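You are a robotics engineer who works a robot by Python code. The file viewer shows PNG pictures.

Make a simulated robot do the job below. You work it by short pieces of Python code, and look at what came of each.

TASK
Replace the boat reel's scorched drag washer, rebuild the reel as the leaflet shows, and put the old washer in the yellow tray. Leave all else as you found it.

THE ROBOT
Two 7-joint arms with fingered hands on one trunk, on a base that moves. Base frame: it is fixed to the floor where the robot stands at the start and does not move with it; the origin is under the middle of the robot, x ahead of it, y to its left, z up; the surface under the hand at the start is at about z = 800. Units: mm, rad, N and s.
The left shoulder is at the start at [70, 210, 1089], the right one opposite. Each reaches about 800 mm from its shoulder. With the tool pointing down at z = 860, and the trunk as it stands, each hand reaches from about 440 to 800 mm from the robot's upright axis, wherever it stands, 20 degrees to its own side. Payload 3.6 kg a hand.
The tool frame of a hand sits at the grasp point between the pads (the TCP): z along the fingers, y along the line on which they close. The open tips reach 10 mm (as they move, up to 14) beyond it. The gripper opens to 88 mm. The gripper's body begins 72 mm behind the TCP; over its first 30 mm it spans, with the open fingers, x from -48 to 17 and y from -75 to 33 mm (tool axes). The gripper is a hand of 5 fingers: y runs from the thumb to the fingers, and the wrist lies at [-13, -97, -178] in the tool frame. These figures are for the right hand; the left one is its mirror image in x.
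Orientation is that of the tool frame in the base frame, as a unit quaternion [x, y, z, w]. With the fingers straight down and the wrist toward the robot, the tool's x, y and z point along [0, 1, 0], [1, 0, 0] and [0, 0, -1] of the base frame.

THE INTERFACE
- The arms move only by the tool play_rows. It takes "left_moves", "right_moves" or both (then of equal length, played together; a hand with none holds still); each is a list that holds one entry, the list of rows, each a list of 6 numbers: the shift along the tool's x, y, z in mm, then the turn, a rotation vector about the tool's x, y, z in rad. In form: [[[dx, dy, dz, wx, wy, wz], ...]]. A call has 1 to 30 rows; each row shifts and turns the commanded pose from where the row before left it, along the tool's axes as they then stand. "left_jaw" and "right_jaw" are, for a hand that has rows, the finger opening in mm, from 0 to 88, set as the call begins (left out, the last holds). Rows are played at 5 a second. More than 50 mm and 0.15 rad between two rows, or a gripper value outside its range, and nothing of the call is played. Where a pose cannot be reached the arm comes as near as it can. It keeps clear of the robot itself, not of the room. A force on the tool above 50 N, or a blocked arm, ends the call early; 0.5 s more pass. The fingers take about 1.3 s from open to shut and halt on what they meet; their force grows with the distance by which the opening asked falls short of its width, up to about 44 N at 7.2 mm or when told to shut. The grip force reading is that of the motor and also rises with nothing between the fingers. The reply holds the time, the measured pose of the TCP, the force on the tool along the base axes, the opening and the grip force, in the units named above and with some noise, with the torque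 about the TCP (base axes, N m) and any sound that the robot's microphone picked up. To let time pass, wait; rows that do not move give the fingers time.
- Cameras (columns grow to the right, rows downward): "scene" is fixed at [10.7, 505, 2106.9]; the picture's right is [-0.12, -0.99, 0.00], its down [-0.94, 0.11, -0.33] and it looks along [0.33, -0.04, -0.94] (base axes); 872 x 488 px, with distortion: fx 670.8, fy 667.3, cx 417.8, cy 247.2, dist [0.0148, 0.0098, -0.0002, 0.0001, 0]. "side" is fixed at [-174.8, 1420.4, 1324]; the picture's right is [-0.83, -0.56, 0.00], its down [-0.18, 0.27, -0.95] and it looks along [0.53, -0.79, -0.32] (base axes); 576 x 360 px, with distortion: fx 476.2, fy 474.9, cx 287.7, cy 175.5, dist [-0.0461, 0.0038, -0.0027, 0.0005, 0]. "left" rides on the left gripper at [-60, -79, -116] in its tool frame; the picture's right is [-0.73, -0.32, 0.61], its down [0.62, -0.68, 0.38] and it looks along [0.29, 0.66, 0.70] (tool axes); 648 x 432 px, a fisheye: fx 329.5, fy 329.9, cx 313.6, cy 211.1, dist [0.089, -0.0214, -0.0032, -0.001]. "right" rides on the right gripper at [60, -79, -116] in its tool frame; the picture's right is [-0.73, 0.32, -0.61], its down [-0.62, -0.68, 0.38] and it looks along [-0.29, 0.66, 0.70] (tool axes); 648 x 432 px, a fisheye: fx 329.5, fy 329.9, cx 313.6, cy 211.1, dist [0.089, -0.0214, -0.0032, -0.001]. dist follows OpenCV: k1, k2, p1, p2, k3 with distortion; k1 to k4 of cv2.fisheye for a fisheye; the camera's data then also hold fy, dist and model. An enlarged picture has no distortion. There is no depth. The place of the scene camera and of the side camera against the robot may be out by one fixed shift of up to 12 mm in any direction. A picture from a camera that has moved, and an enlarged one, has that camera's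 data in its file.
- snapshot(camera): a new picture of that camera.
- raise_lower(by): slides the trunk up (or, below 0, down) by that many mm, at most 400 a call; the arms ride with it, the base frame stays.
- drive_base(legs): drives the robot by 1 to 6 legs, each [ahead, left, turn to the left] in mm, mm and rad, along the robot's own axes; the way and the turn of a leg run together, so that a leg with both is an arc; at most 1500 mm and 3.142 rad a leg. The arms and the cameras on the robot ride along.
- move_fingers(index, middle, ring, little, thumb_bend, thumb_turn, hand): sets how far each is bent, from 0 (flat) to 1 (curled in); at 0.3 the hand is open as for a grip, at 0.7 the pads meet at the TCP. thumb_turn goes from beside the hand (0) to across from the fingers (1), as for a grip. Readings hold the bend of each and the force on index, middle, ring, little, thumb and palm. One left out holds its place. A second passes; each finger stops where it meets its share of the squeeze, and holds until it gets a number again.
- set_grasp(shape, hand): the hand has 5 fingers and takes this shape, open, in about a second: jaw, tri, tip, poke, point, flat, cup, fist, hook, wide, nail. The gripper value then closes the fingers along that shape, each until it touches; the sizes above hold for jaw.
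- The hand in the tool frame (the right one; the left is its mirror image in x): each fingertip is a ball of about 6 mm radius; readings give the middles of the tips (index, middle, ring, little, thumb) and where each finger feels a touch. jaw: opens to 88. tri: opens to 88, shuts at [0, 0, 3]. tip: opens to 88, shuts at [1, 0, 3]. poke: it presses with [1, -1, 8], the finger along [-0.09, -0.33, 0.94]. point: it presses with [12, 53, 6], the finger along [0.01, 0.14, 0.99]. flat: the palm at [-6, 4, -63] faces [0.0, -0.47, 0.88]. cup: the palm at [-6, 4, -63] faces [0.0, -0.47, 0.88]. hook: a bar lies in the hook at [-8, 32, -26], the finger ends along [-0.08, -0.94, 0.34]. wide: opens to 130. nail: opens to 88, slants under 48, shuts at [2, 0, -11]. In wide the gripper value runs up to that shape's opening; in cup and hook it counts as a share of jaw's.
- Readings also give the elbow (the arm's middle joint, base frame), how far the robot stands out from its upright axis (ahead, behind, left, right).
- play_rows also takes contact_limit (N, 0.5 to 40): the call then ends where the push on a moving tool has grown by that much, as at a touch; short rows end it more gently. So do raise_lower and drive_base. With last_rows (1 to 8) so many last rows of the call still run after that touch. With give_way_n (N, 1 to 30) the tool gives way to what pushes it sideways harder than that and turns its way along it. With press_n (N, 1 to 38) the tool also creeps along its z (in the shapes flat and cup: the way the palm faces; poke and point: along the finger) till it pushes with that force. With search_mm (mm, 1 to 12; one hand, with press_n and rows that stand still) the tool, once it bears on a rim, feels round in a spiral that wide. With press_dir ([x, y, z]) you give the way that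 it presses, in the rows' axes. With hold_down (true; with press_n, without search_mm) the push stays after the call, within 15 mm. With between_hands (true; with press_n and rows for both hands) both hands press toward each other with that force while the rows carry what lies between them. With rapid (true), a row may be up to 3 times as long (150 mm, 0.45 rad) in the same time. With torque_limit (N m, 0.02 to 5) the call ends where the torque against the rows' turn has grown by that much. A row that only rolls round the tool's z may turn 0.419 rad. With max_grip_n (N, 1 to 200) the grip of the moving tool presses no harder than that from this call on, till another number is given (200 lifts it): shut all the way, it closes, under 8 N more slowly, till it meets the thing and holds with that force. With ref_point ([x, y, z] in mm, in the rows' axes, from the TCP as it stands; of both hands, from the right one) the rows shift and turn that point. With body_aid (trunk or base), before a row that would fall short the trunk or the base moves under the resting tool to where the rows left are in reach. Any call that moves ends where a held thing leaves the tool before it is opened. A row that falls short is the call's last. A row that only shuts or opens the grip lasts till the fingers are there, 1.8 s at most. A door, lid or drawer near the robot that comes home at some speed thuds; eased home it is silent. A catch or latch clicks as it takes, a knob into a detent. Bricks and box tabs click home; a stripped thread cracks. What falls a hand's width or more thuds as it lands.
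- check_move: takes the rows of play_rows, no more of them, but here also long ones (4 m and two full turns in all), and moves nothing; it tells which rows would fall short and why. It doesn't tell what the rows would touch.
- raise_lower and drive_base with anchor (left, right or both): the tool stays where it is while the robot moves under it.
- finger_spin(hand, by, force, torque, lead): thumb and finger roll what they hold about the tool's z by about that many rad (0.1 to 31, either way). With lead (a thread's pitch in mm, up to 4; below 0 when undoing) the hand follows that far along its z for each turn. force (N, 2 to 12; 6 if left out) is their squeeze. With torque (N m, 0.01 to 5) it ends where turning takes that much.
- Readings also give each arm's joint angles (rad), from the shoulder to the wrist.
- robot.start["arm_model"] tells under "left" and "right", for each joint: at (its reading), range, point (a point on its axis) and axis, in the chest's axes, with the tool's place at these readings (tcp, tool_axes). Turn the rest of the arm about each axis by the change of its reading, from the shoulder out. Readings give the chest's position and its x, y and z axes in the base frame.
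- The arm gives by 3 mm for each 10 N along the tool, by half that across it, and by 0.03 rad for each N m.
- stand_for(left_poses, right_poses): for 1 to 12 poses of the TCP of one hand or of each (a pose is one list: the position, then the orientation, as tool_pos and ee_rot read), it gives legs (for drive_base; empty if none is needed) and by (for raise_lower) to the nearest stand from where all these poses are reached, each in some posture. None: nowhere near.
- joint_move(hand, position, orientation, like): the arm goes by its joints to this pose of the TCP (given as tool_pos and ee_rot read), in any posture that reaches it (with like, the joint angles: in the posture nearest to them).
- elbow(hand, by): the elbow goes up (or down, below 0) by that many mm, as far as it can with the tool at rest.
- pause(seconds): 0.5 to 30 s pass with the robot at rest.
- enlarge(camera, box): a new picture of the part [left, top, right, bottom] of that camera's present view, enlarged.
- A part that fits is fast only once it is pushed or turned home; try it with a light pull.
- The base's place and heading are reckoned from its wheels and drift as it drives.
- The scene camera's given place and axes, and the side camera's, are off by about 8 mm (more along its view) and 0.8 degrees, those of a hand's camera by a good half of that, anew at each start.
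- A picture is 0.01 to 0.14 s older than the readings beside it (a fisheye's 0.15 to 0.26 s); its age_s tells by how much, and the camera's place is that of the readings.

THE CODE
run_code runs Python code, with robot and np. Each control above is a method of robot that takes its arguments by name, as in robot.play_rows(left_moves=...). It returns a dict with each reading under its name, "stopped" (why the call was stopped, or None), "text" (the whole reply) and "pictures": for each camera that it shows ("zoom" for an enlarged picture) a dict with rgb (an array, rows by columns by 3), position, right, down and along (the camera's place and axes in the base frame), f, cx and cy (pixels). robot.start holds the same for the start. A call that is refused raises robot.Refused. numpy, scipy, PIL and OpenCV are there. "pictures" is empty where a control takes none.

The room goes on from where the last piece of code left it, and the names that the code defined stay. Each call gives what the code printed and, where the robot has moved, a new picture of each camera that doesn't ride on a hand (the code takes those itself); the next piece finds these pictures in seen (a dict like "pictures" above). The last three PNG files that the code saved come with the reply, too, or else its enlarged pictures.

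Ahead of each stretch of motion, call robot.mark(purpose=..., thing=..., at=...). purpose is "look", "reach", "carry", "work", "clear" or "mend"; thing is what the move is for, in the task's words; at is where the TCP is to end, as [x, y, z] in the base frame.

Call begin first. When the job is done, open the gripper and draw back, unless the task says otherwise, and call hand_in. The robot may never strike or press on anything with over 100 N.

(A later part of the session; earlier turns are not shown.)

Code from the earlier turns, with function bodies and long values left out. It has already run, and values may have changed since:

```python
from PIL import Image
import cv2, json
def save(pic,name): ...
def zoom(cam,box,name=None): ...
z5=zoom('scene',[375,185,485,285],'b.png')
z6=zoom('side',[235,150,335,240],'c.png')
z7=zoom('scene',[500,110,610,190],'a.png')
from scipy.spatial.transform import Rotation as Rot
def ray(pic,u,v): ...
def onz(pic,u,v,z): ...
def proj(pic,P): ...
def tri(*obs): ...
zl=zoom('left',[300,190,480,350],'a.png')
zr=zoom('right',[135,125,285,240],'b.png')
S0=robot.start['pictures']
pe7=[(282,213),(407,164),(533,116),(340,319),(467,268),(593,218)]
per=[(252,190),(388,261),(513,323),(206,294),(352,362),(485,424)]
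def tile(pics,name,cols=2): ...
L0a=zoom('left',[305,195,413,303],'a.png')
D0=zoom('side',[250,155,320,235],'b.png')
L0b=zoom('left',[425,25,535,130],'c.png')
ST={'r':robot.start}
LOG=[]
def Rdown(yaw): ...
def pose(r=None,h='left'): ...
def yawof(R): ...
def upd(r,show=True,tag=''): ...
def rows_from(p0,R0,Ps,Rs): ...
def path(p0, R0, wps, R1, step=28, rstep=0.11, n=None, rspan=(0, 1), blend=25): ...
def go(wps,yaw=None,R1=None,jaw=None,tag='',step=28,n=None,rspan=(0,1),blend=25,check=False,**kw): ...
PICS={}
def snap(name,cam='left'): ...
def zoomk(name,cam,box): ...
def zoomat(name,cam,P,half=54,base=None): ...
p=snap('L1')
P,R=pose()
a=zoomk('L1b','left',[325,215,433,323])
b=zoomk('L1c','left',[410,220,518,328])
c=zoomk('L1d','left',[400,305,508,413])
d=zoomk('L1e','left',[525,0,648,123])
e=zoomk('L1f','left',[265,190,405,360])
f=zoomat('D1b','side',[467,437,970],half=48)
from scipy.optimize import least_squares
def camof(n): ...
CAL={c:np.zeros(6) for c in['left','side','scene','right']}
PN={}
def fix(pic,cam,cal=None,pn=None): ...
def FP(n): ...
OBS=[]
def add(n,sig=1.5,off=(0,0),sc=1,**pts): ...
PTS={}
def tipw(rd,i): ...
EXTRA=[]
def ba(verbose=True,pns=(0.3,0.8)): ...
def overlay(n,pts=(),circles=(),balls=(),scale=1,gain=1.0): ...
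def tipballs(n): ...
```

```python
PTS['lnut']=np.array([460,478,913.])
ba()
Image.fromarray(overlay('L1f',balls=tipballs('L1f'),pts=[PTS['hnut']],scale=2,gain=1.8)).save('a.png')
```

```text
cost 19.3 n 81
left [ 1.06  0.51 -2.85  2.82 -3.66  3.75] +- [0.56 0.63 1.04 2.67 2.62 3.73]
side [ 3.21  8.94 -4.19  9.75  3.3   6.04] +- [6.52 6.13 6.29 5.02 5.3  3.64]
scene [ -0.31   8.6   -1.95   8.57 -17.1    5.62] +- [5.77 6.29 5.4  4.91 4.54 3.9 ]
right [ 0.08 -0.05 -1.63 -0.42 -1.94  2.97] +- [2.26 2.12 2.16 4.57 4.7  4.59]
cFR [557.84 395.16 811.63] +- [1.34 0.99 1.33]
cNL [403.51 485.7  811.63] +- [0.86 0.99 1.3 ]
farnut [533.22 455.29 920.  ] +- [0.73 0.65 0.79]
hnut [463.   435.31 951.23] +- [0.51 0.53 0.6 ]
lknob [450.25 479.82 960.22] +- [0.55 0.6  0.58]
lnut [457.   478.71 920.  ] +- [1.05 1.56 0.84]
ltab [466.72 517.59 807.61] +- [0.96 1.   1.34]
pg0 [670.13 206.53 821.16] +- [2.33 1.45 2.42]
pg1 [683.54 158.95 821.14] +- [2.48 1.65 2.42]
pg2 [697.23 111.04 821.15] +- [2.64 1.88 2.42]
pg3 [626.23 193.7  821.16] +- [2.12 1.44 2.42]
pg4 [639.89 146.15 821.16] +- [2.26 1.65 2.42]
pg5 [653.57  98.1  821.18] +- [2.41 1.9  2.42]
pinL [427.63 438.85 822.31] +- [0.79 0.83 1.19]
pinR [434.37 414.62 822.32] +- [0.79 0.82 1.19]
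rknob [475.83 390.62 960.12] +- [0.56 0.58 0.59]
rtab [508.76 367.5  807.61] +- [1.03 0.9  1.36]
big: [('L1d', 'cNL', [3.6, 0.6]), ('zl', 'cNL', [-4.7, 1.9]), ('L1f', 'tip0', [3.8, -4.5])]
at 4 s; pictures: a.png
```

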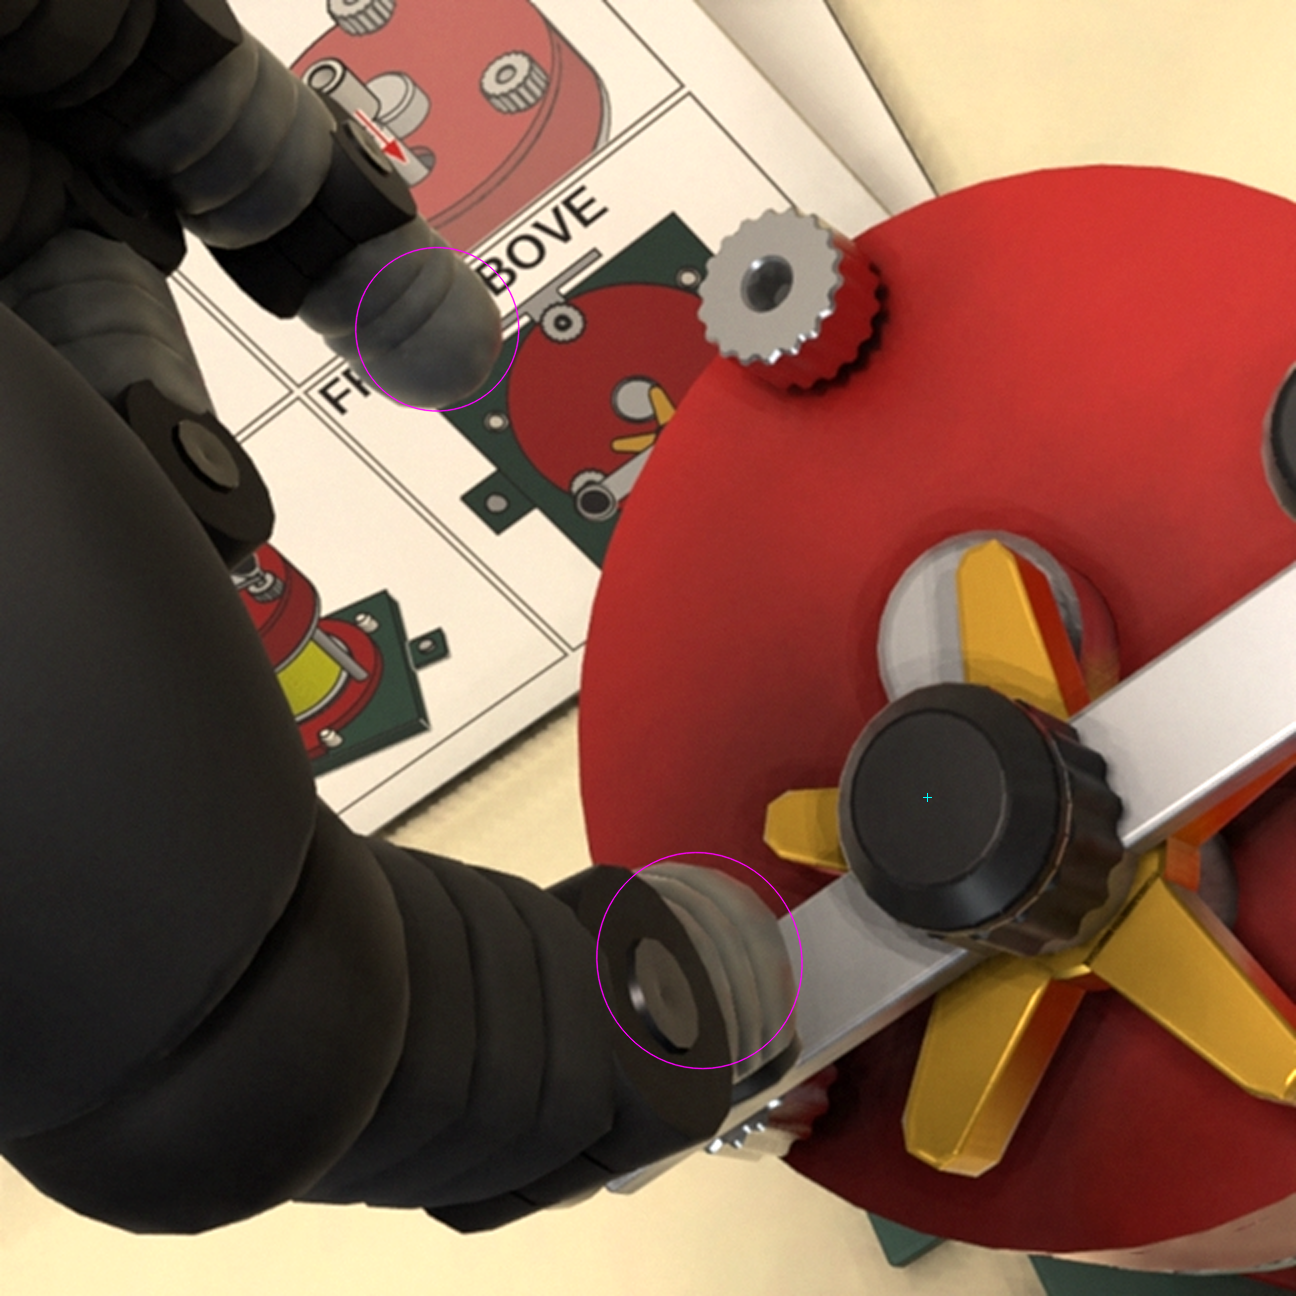

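```python
robot.mark(purpose='reach',thing='handle nut',at=[463,435.3,944.5])
r=go([[463,435.3,975],[463,435.3,944.5]],yaw=15.7,jaw=32,tag='at nut',step=16)
print(r['left_fingertips'])
p=snap('L2')
a=zoomat('L2a','left',PTS['hnut']+[0,0,-8],half=75)
b=zoomat('L2b','left',PTS['farnut'],half=54)
c=zoomat('L2c','left',PTS['rtab'],half=54)
d=zoomat('L2d','left',PTS['pinR'],half=54)
tile([overlay(n,pts=list(PTS.values()),balls=tipballs(n),gain=1.6) for n in['L2a','L2b','L2c','L2d']],'a.png')
zoomat('D2','side',PTS['hnut'],half=48)
Image.fromarray(overlay('D2',balls=tipballs('D2'),pts=[PTS['hnut']],scale=3,gain=1.8)).save('b.png')
save(p,'c.png')
```

```text
[at nut] t=5.3 stop=None pos=[462.2 434.9 946.3] yaw=15.8 zax=[    0.     0. -1000.] F=[-0.5, -1.2, -0.7] M=[-0.05, 0.04, -0.03] open=31.1 grip=0.2 ff=[0.0, 0.0, 0.1, 0.1, 0.1, 0.0]
[[0.2, 22.2, 4.0], [7.5, -3.2, -38.8], [20.5, -6.1, -46.1], [31.2, -6.8, -51.8], [-0.2, -22.9, 1.8]]
at 5 s; pictures: scene, side, a.png, b.png, c.png
```

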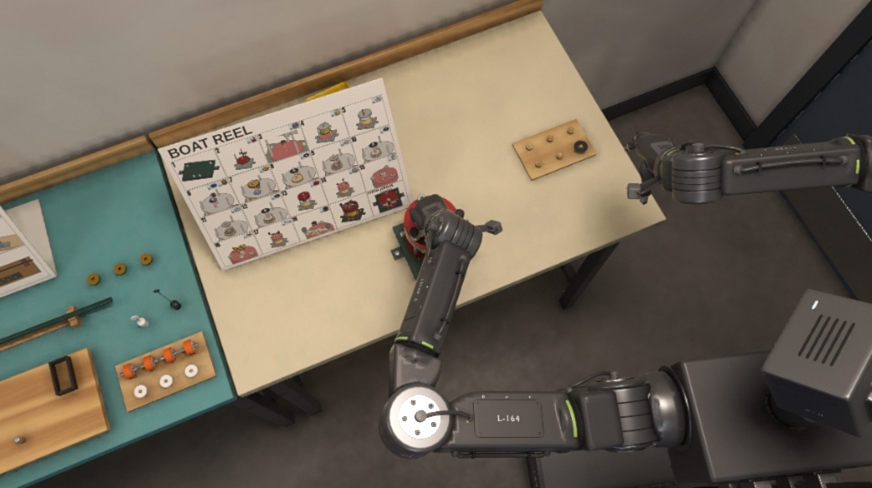

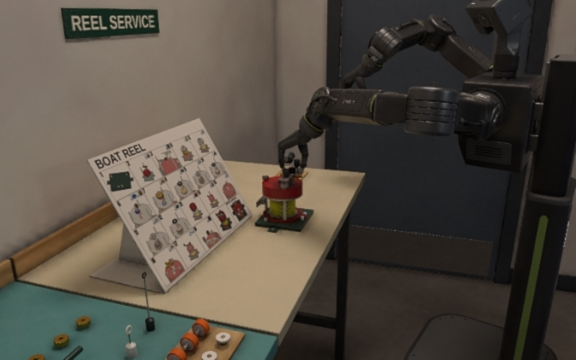

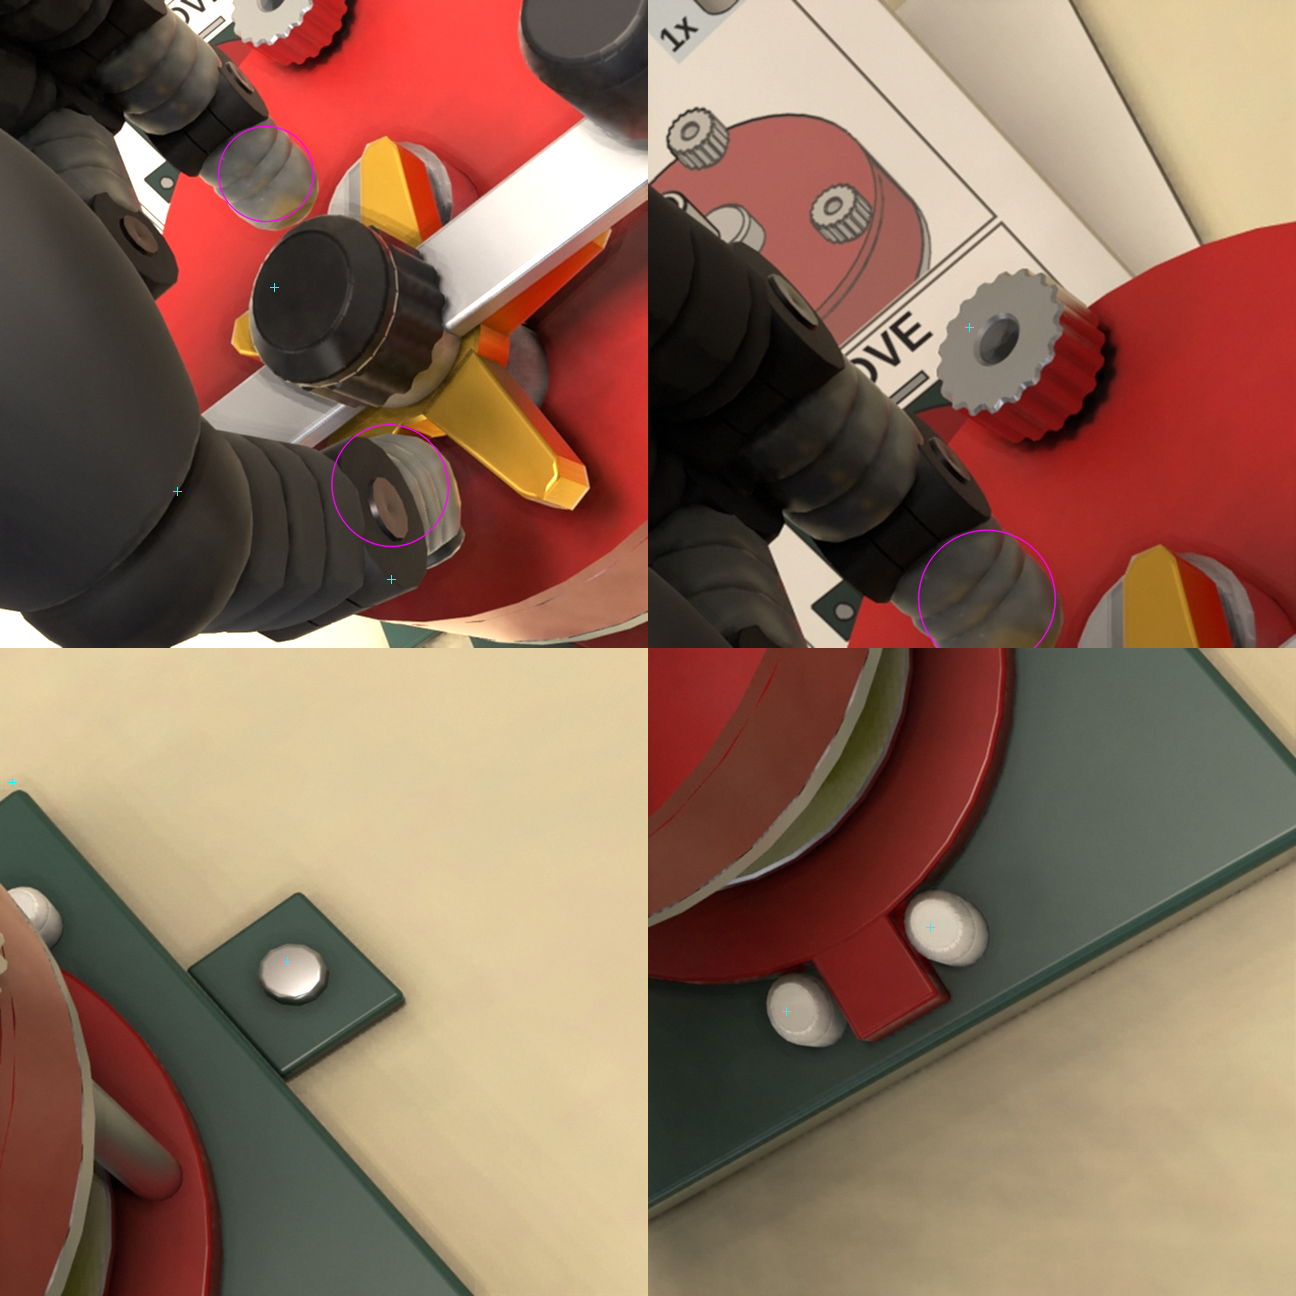

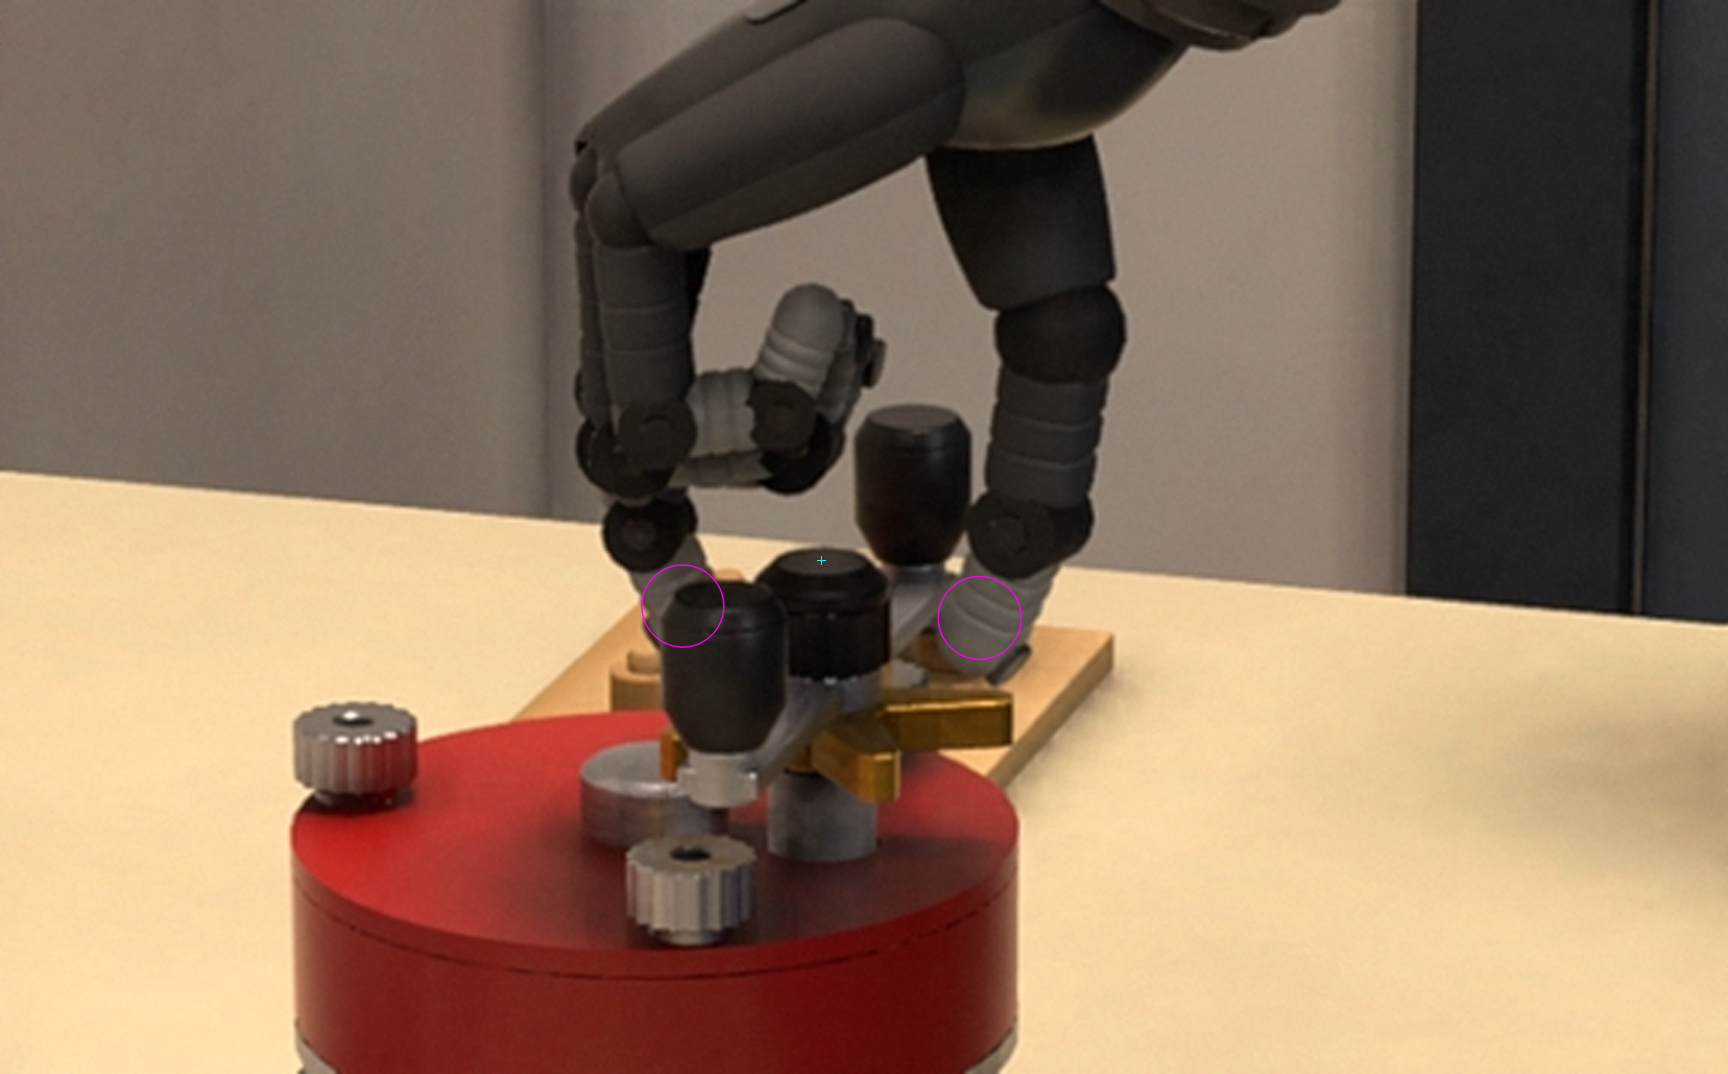

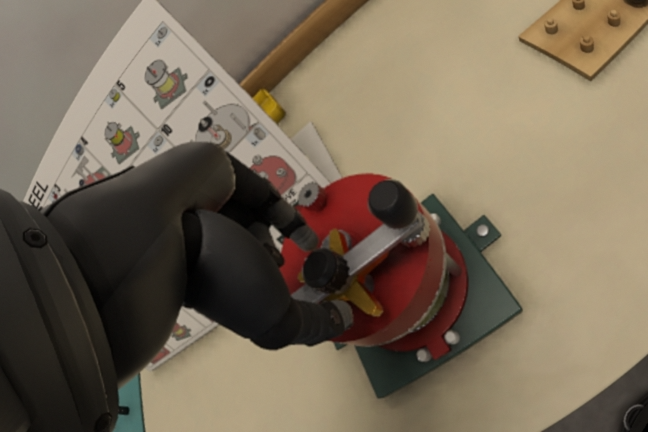

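```python
def camA(p): return np.array([p['right'],p['down'],p['along']],float).T
P1,R1=pose(PICS['L1']['reading']); P0,R0=pose(robot.start)
for n in['L0','L1','L1a','L1f','L2','L2a','L2b','L2c','L2d']:
    P,R=pose(PICS[n]['reading']);print(n,(PICS[n]['position']-P)@R,PICS[n]['position'],PICS[n].get('age_s'))
p=snap('L2x');print(p['position'],p['age_s'])
a=zoomat('L2e','left',PTS['hnut']+[0,0,-8],half=75)
zoomat('D2e','side',PTS['hnut'],half=48)
print(a['position'])
tile([overlay(n,pts=list(PTS.values()),balls=tipballs(n),gain=1.6) for n in['L2a','L2e']],'a.png')
```

```text
L0 [ -60.37  -79.37 -117.5 ] [ 294.   344.9 1210.9] 0.236
L1 [ -59.42  -79.04 -117.9 ] [ 406.7  356.9 1123.2] 0.216
L1a [ -59.42  -79.04 -117.9 ] [ 406.7  356.9 1123.2] 0.216
L1f [ -59.42  -79.04 -117.9 ] [ 406.7  356.9 1123.2] 0.216
L2 [ -59.86  -79.16 -116.  ] [ 402.4  355.7 1062.3] 0.241
L2a [ -59.86  -79.16 -116.  ] [ 402.4  355.7 1062.3] 0.241
L2b [ -59.86  -79.16 -116.  ] [ 402.4  355.7 1062.3] 0.241
L2c [ -59.86  -79.16 -116.  ] [ 402.4  355.7 1062.3] 0.241
L2d [ -59.86  -79.16 -116.  ] [ 402.4  355.7 1062.3] 0.241
[ 402.4  355.7 1062.3] 0.241
[ 402.4  355.7 1062.3]
at 5 s; pictures: a.png
```

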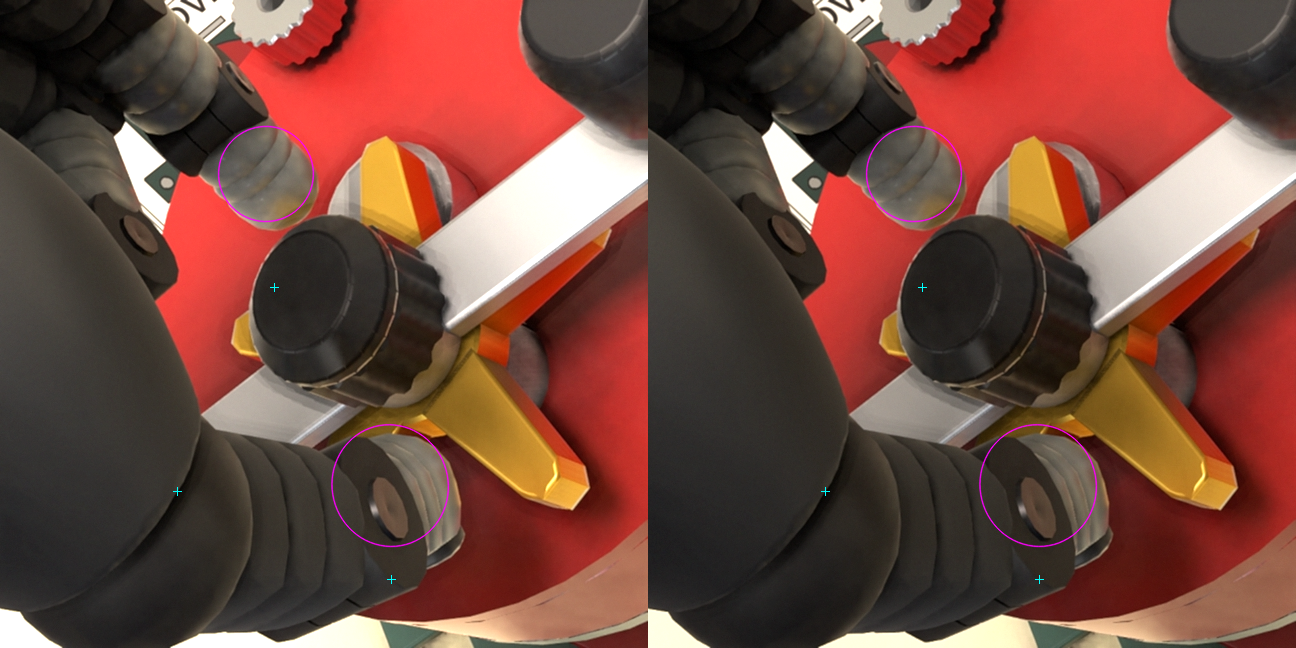

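```python
r=upd(robot.pause(seconds=0.5),tag='settle')
print(r['left_fingertips'])
p=snap('L2')
P,R=pose();print((p['position']-P)@R)
a=zoomat('L2a','left',PTS['hnut']+[0,0,-8],half=75)
b=zoomat('L2b','left',PTS['farnut'],half=54)
c=zoomat('L2c','left',PTS['rtab'],half=54)
d=zoomat('L2d','left',PTS['pinR'],half=54)
tile([overlay(n,pts=list(PTS.values()),balls=tipballs(n),gain=1.6) for n in['L2a','L2b','L2c','L2d']],'a.png')
zoomat('D2','side',PTS['hnut'],half=48)
Image.fromarray(overlay('D2',balls=tipballs('D2'),pts=[PTS['hnut']],scale=3,gain=1.8)).save('b.png')
```

```text
[settle] t=5.8 stop=None pos=[462.2 434.8 946.4] yaw=15.8 zax=[    1.6     -1.21 -1000.  ] F=[0.9, 0.3, -0.5] M=[-0.01, 0.01, 0.02] open=31.1 grip=0.2 ff=[0.0, 0.0, 0.0, 0.0, 0.0, 0.1]
[[0.2, 22.2, 4.0], [7.5, -3.2, -38.8], [20.5, -6.1, -46.1], [31.2, -6.8, -51.8], [-0.2, -22.9, 1.8]]
[ -60.04  -79.02 -116.1 ]
at 6 s; pictures: scene, side, a.png, b.png
```

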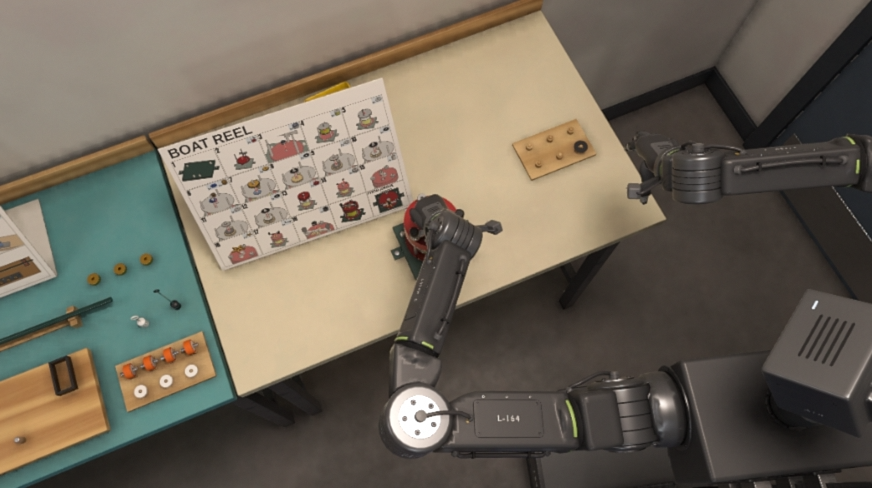

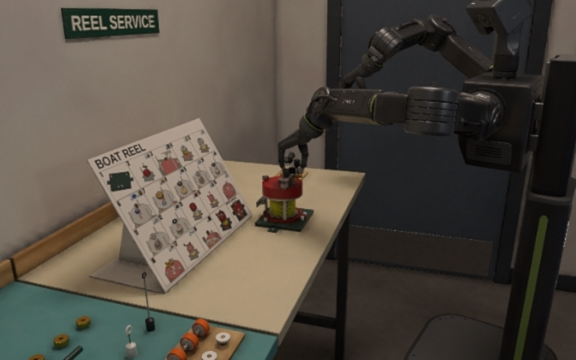

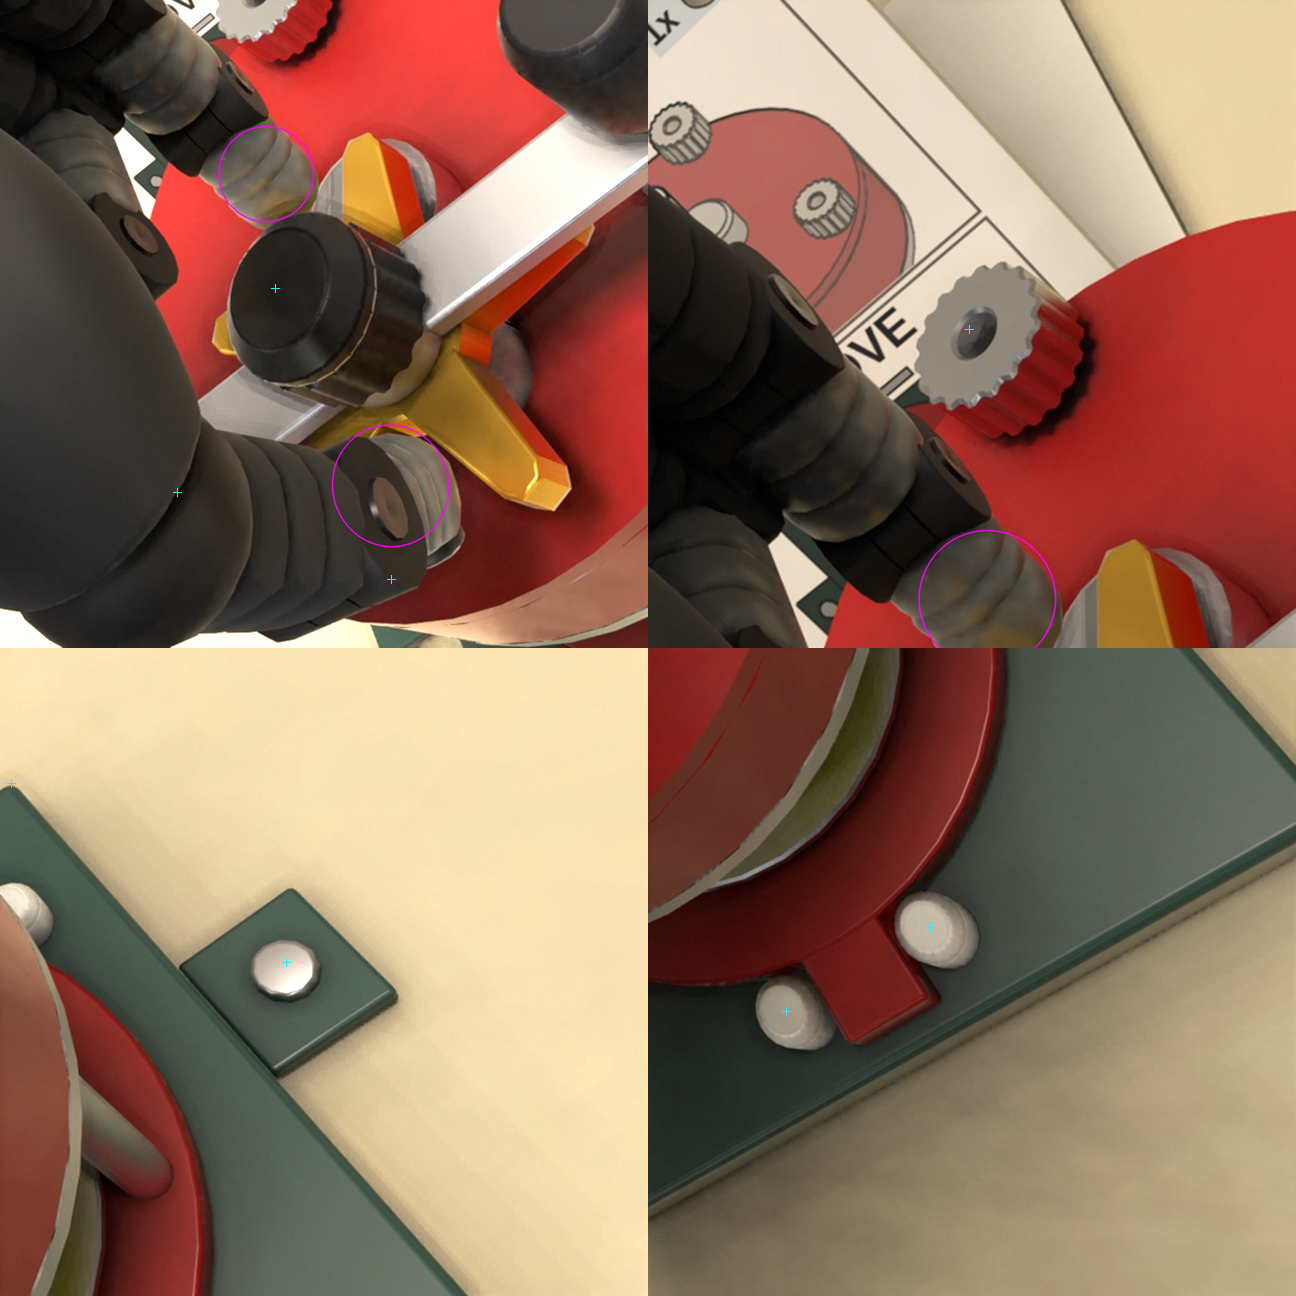

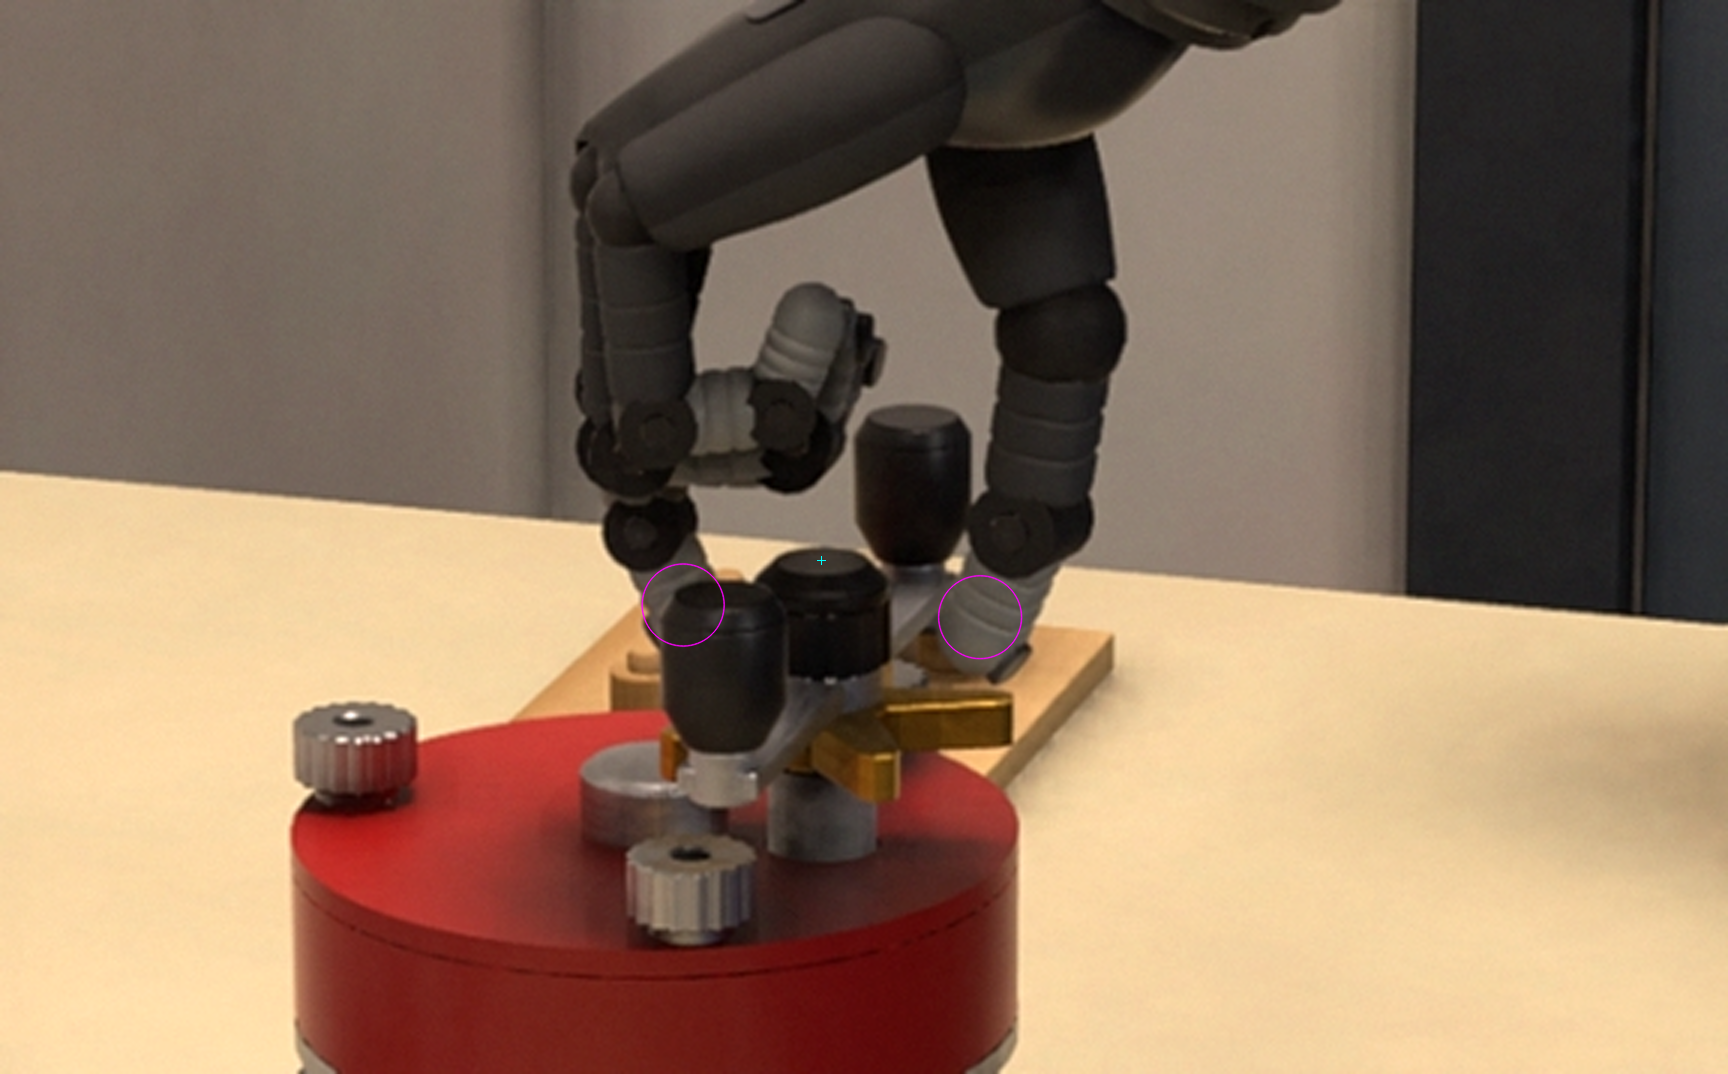

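```python
def orth(A):
    U,_,Vt=np.linalg.svd(A);return U@Vt
Ms=[pose(PICS[n]['reading'])[1].T@orth(camA(PICS[n])) for n in['L0','L1','L2']]
MR=Rot.from_matrix(Ms).mean().as_matrix()
print(MR*1000);print([Rot.from_matrix(M@MR.T).as_rotvec()*1000 for M in Ms])
MP=np.array([-60,-79,-116.])
def campose(p):
    R=orth(camA(p))@MR.T
    return np.array(p['position'],float)-R@MP,R
for n in['L0','L1','L2']:
    P,R=campose(PICS[n]);print(n,P,pose(PICS[n]['reading'])[0],np.degrees(yawof(R)),R[:,2]*1000)
CP={PICS[n]['reading']['time_s']:campose(PICS[n]) for n in['L0','L1','L2']}
def tipw(rd,i):
    P,R=CP[rd['time_s']];return P+R@np.array(rd['left_fingertips'][i])
add('L2a',hnut=(277,286));add('L2b',off=(648,0),farnut=(974,333))
add('L2c',off=(0,648),rtab=(285,968));add('L2c',sig=3,off=(0,648),cFR=(10,788))
add('L2d',off=(648,648),pinR=(927,927),pinL=(784,1010))
add('D2',sig=1.2,sc=3,tip4=(980,634));add('D2',sig=.7,sc=3,hnut=(822,561),farnut=(353,719),lnut=(690,853),rknob=(912,417))
add('L2a',sig=4,tip0=(270,183),tip4=(402,492))
ba()
```

```text
[[-726.26  622.81  290.94]
 [-322.71 -682.61  655.67]
 [ 606.96  382.3   696.74]]
[array([-0.32, -0.89,  1.  ]), array([-1.41, -1.4 , -0.61]), array([ 1.73,  2.28, -0.39])]
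L0 [ 372.93  404.55 1094.68] [ 373.2  405.1 1093.2] -0.057267842900879294 [   -1.09    -2.3  -1000.  ]
L1 [ 466.65  435.98 1007.23] [ 466.7  435.5 1005.3] 15.882749246633397 [   3.33   -2.17 -999.99]
L2 [461.9  434.98 946.5 ] [462.2 434.8 946.4] 15.870265228333157 [   -0.7      0.52 -1000.  ]
cost 29.3 n 107
left [-0.34 -0.57 -5.23  2.42 -3.32  3.88] +- [0.44 0.47 0.8  2.32 2.21 3.45]
side [ 1.64  8.57 -5.07 10.93  4.54  3.15] +- [6.27 5.77 5.61 4.71 5.08 3.05]
scene [ -2.11   6.95  -5.56   7.67 -15.7    5.68] +- [5.62 6.04 5.02 4.64 4.36 3.81]
right [ 1.02 -0.21 -2.81  0.06 -0.69  3.33] +- [2.21 2.09 2.22 4.53 4.6  4.61]
cFR [557.41 395.11 813.69] +- [1.09 0.72 1.12]
cNL [403.13 485.69 813.69] +- [0.66 0.82 1.08]
farnut [533.33 455.29 921.68] +- [0.53 0.5  0.59]
hnut [463.13 435.29 953.12] +- [0.35 0.38 0.44]
lknob [450.31 479.97 962.08] +- [0.43 0.47 0.46]
lnut [457.32 478.35 921.68] +- [0.88 1.31 0.66]
ltab [466.45 517.57 809.43] +- [0.77 0.83 1.12]
pg0 [669.94 206.02 823.35] +- [2.22 1.27 2.33]
pg1 [683.35 158.42 823.34] +- [2.36 1.47 2.34]
pg2 [697.03 110.48 823.34] +- [2.52 1.7  2.34]
pg3 [626.03 193.19 823.34] +- [2.01 1.26 2.34]
pg4 [639.67 145.61 823.36] +- [2.15 1.48 2.34]
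pg5 [653.35  97.53 823.38] +- [2.31 1.72 2.34]
pinL [427.41 438.73 824.45] +- [0.55 0.62 0.95]
pinR [434.11 414.5  824.46] +- [0.56 0.59 0.96]
rknob [476.   390.46 961.95] +- [0.41 0.42 0.46]
rtab [508.31 367.37 809.42] +- [0.83 0.63 1.14]
big: [('L1d', 'cNL', [3.7, 0.4]), ('zl', 'cNL', [-4.9, 1.8]), ('L1f', 'tip4', [-4.3, 3.6]), ('L2a', 'tip0', [5.6, -0.6])]
at 6 s; pictures: none, as the robot has not moved
```

```python
def look(name='cur'):
    p=snap(name);CP[p['reading']['time_s']]=ST['cp']=campose(p);ST['cpt']=ST['r']['time_s'];return p
def tpose():
    if ST.get('cpt')!=ST['r']['time_s']: look()
    return ST['cp']
def go(wps,yaw=None,R1=None,jaw=None,tag='',step=28,n=None,rspan=(0,1),blend=25,check=False,hold=0,**kw):
    p0,R0=tpose()
    if np.ndim(wps[0])==0: wps=[wps]
    if R1 is None: R1=Rdown(np.radians(yaw)) if yaw is not None else R0
    Ps,Rs=path(p0,R0,wps,R1,step=step,n=n,rspan=rspan,blend=blend)
    if len(Ps)+hold>30: Ps,Rs=path(p0,R0,wps,R1,n=30-hold,rspan=rspan,blend=blend)
    rows=rows_from(p0,R0,Ps,Rs)+[[0.]*6]*hold
    if check: return robot.check_move(left_moves=[rows])['text'].split('\n')[0]
    if jaw is not None: kw['left_jaw']=jaw
    r=upd(robot.play_rows(left_moves=[rows],**kw),tag=tag);showcp();return r
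def showcp():
    P,R=tpose();print('    cam-pose',P,'yaw %.2f'%np.degrees(yawof(R)),'z',R[:2,2]*1000)
def extra_text(r):
    keys=('time_s','left_','right_','trunk','robot x','stands','chest','left joints','right joints')
    return [l for l in r['text'].split('\n') if not l.startswith(keys)]
robot.mark(purpose='work',thing='handle nut',at=[463.1,435.3,946.3])
r=go([463.1,435.3,946.3],yaw=15.8,jaw=24,n=2,tag='centre')
r=upd(robot.finger_spin(hand='left',by=-6.3,force=6,lead=-1.25),tag='spin');print(extra_text(r));showcp()
print(r['left_fingertips'])
def views(name,P,half=75,gain=1.6,circles=(),pts=None,side=True):
    b=look(name)
    zoomat(name+'a','left',P,half=half,base=b)
    pts=list(PTS.values()) if pts is None else pts
    ims=[overlay(name+'a',pts=pts,circles=circles,gain=gain,scale=1.5)]
    if side:
        dn='D'+name[1:];zoomat(dn,'side',P,half=48)
        im=overlay(dn,pts=pts,circles=circles,gain=gain+.2,scale=3)[:,378:1350];ims.append(im)
    tile(ims,'a.png')
views('L3',PTS['hnut']+[0,0,-8])
```

```text
[centre] t=6.8 stop=None pos=[462.8 433.6 943.9] yaw=15.8 zax=[    1.21     1.6  -1000.  ] F=[1.0, 0.1, -0.1] M=[0.0, -0.01, 0.01] open=21.2 grip=0.0 ff=[0.0, 0.0, 0.0, 0.0, 0.0, 0.1]
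    cam-pose [462.49 435.15 945.61] yaw 15.89 z [ 1.14 -0.68]
[spin] t=67.1 stop=None pos=[464.2 432.7 948.1] yaw=78.9 zax=[ -10.93   -8.98 -999.9 ] F=[-0.5, -0.1, -0.3] M=[0.01, -0.01, 0.0] open=22.9 grip=0.1 ff=[0.0, 0.0, 0.0, 0.0, 0.0, 0.0]
['fingers rolled: -6.301', 'strokes: 7']
    cam-pose [463.7  433.88 948.96] yaw 78.72 z [-11.27  -7.16]
[[0.2, 16.1, 3.2], [7.1, -2.4, -39.8], [21.1, -7.0, -46.5], [31.2, -6.8, -51.8], [0.2, -18.4, 3.9]]
at 67 s; pictures: scene, side, a.png
```

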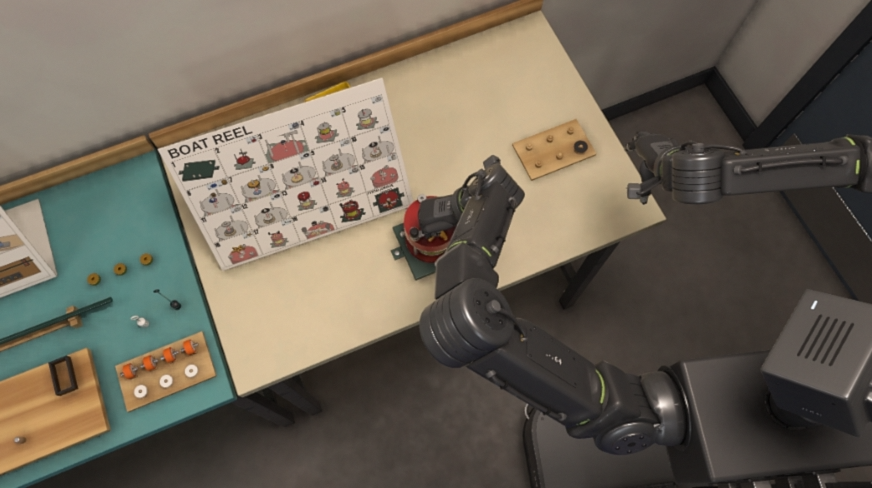

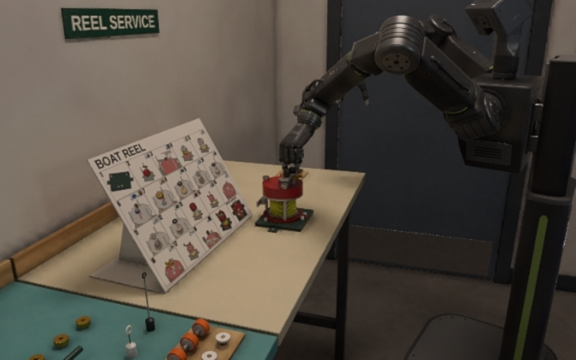

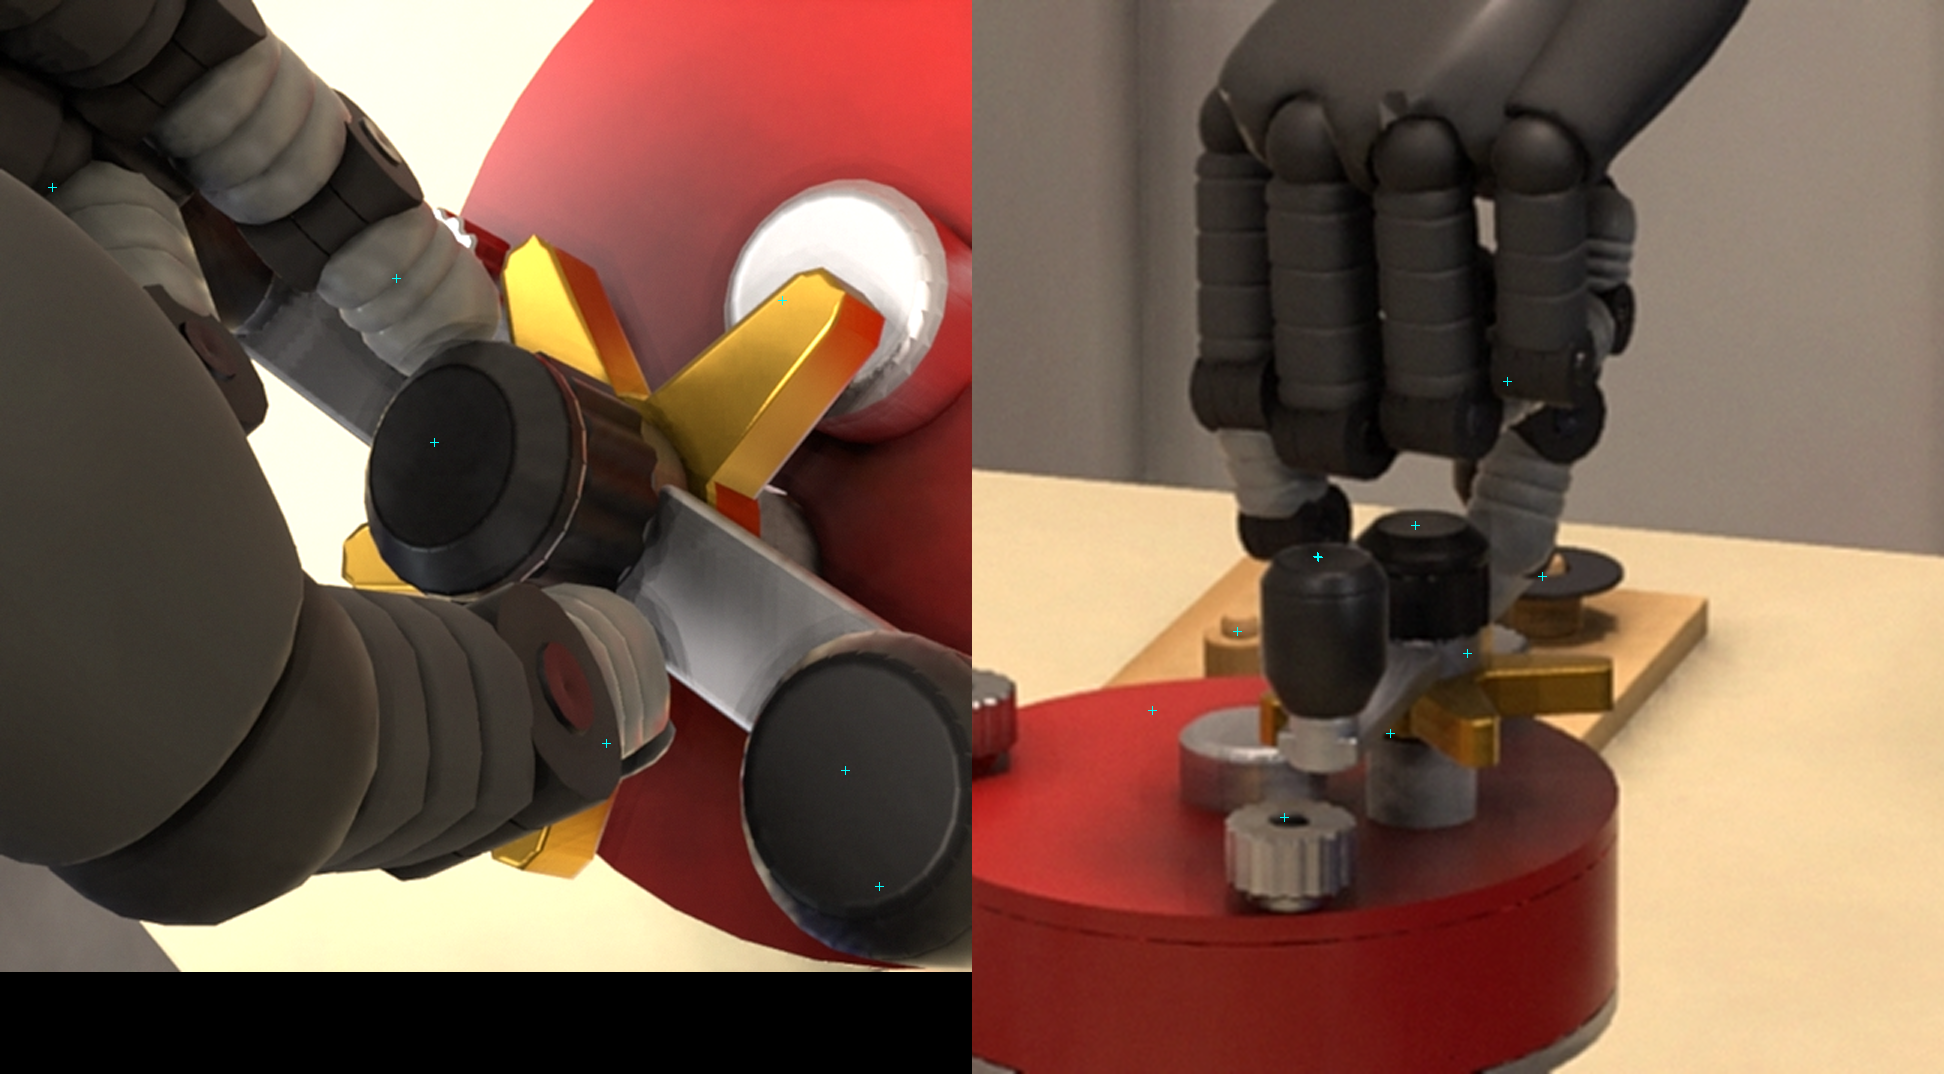

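```python
def crop(n,P,hw=40,hh=40,scale=8,gain=2.2):
    q=FP(n);u,v=proj(q,P)[0]
    M=np.array([[scale,0,(hw-u)*scale],[0,scale,(hh-v)*scale]],float)
    im=cv2.warpAffine(np.asarray(q['rgb']).astype(np.float32),M,(2*hw*scale,2*hh*scale),flags=cv2.INTER_CUBIC)
    return np.clip(255*(np.clip(im,0,255)/255)**(1/gain),0,255).astype(np.uint8)
C=PTS['hnut']+[0,0,-15]
ims=[crop(n,C,hw=50,hh=60,scale=6,gain=1.7) for n in['D1b','D2','D3']]
for im in ims:
    for y in range(0,im.shape[0],42): im[y,::4]=(0,255,255)
tile(ims,'a.png',cols=3)
print(LOG[-1][1]['text'])
```

```text
time_s: 67.1
left_tool_pos: [464.2, 432.7, 948.1]
left_ee_rot: [0.097, 0.995, -0.005, -0.005]
left_contact_force: [-0.5, -0.1, -0.3]
left_mean force: [0.22, 0.12, -0.21]
left_moment: [0.01, -0.01, 0.0]
left_opening: 22.9
left_grip_force: 0.1
left_shape: tip
left_bend: [0.59, 0.93, 0.95, 0.97, 0.6, 1.0]
left_finger forces: [0.0, 0.0, 0.0, 0.0, 0.0, 0.0]
left_fingertips: [[0.2, 16.1, 3.2], [7.1, -2.4, -39.8], [21.1, -7.0, -46.5], [31.2, -6.8, -51.8], [0.2, -18.4, 3.9]]
left_joint angles: [-0.454, 2.327, 0.175, 1.936, 1.499, -1.285, 2.089]
left_elbow: [188.9, 429.5, 1266.0]
right_tool_pos: [464.4, 91.9, 1072.7]
right_ee_rot: [0.708, 0.706, 0.0, 0.0]
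right_contact_force: [-0.5, 0.5, -0.4]
right_mean force: [-0.01, 0.1, -0.11]
right_moment: [0.04, 0.0, -0.01]
right_opening: 87.5
right_grip_force: 0.0
right_shape: jaw
right_bend: [0.3, 0.3, 0.3, 0.3, 0.3, 0.97]
right_finger forces: [0.1, 0.1, 0.0, 0.0, 0.0, 0.0]
right_fingertips: [[5.0, 49.2, 2.1], [-8.8, 50.2, 2.7], [-22.7, 50.2, -0.4], [-36.0, 47.8, -15.3], [-0.2, -51.4, 0.7]]
right_joint angles: [2.227, 0.094, -1.726, 1.674, 1.564, -1.415, 1.581]
right_elbow: [317.4, -211.0, 1270.2]
trunk travel left (down, up): [-622.0, 318.0]
robot x, y, heading: [0.0, -0.6, 0.0]
stands out: [529.0, 267.0, 509.0, 274.0]
chest position: [4.1, 2.4, 1086.7]
chest axes: [[1.0, 0.0, -0.0026], [0.0, 1.0, -0.0015], [0.0026, 0.0015, 1.0]]
fingers rolled: -6.301
strokes: 7
at 67 s; pictures: a.png
```

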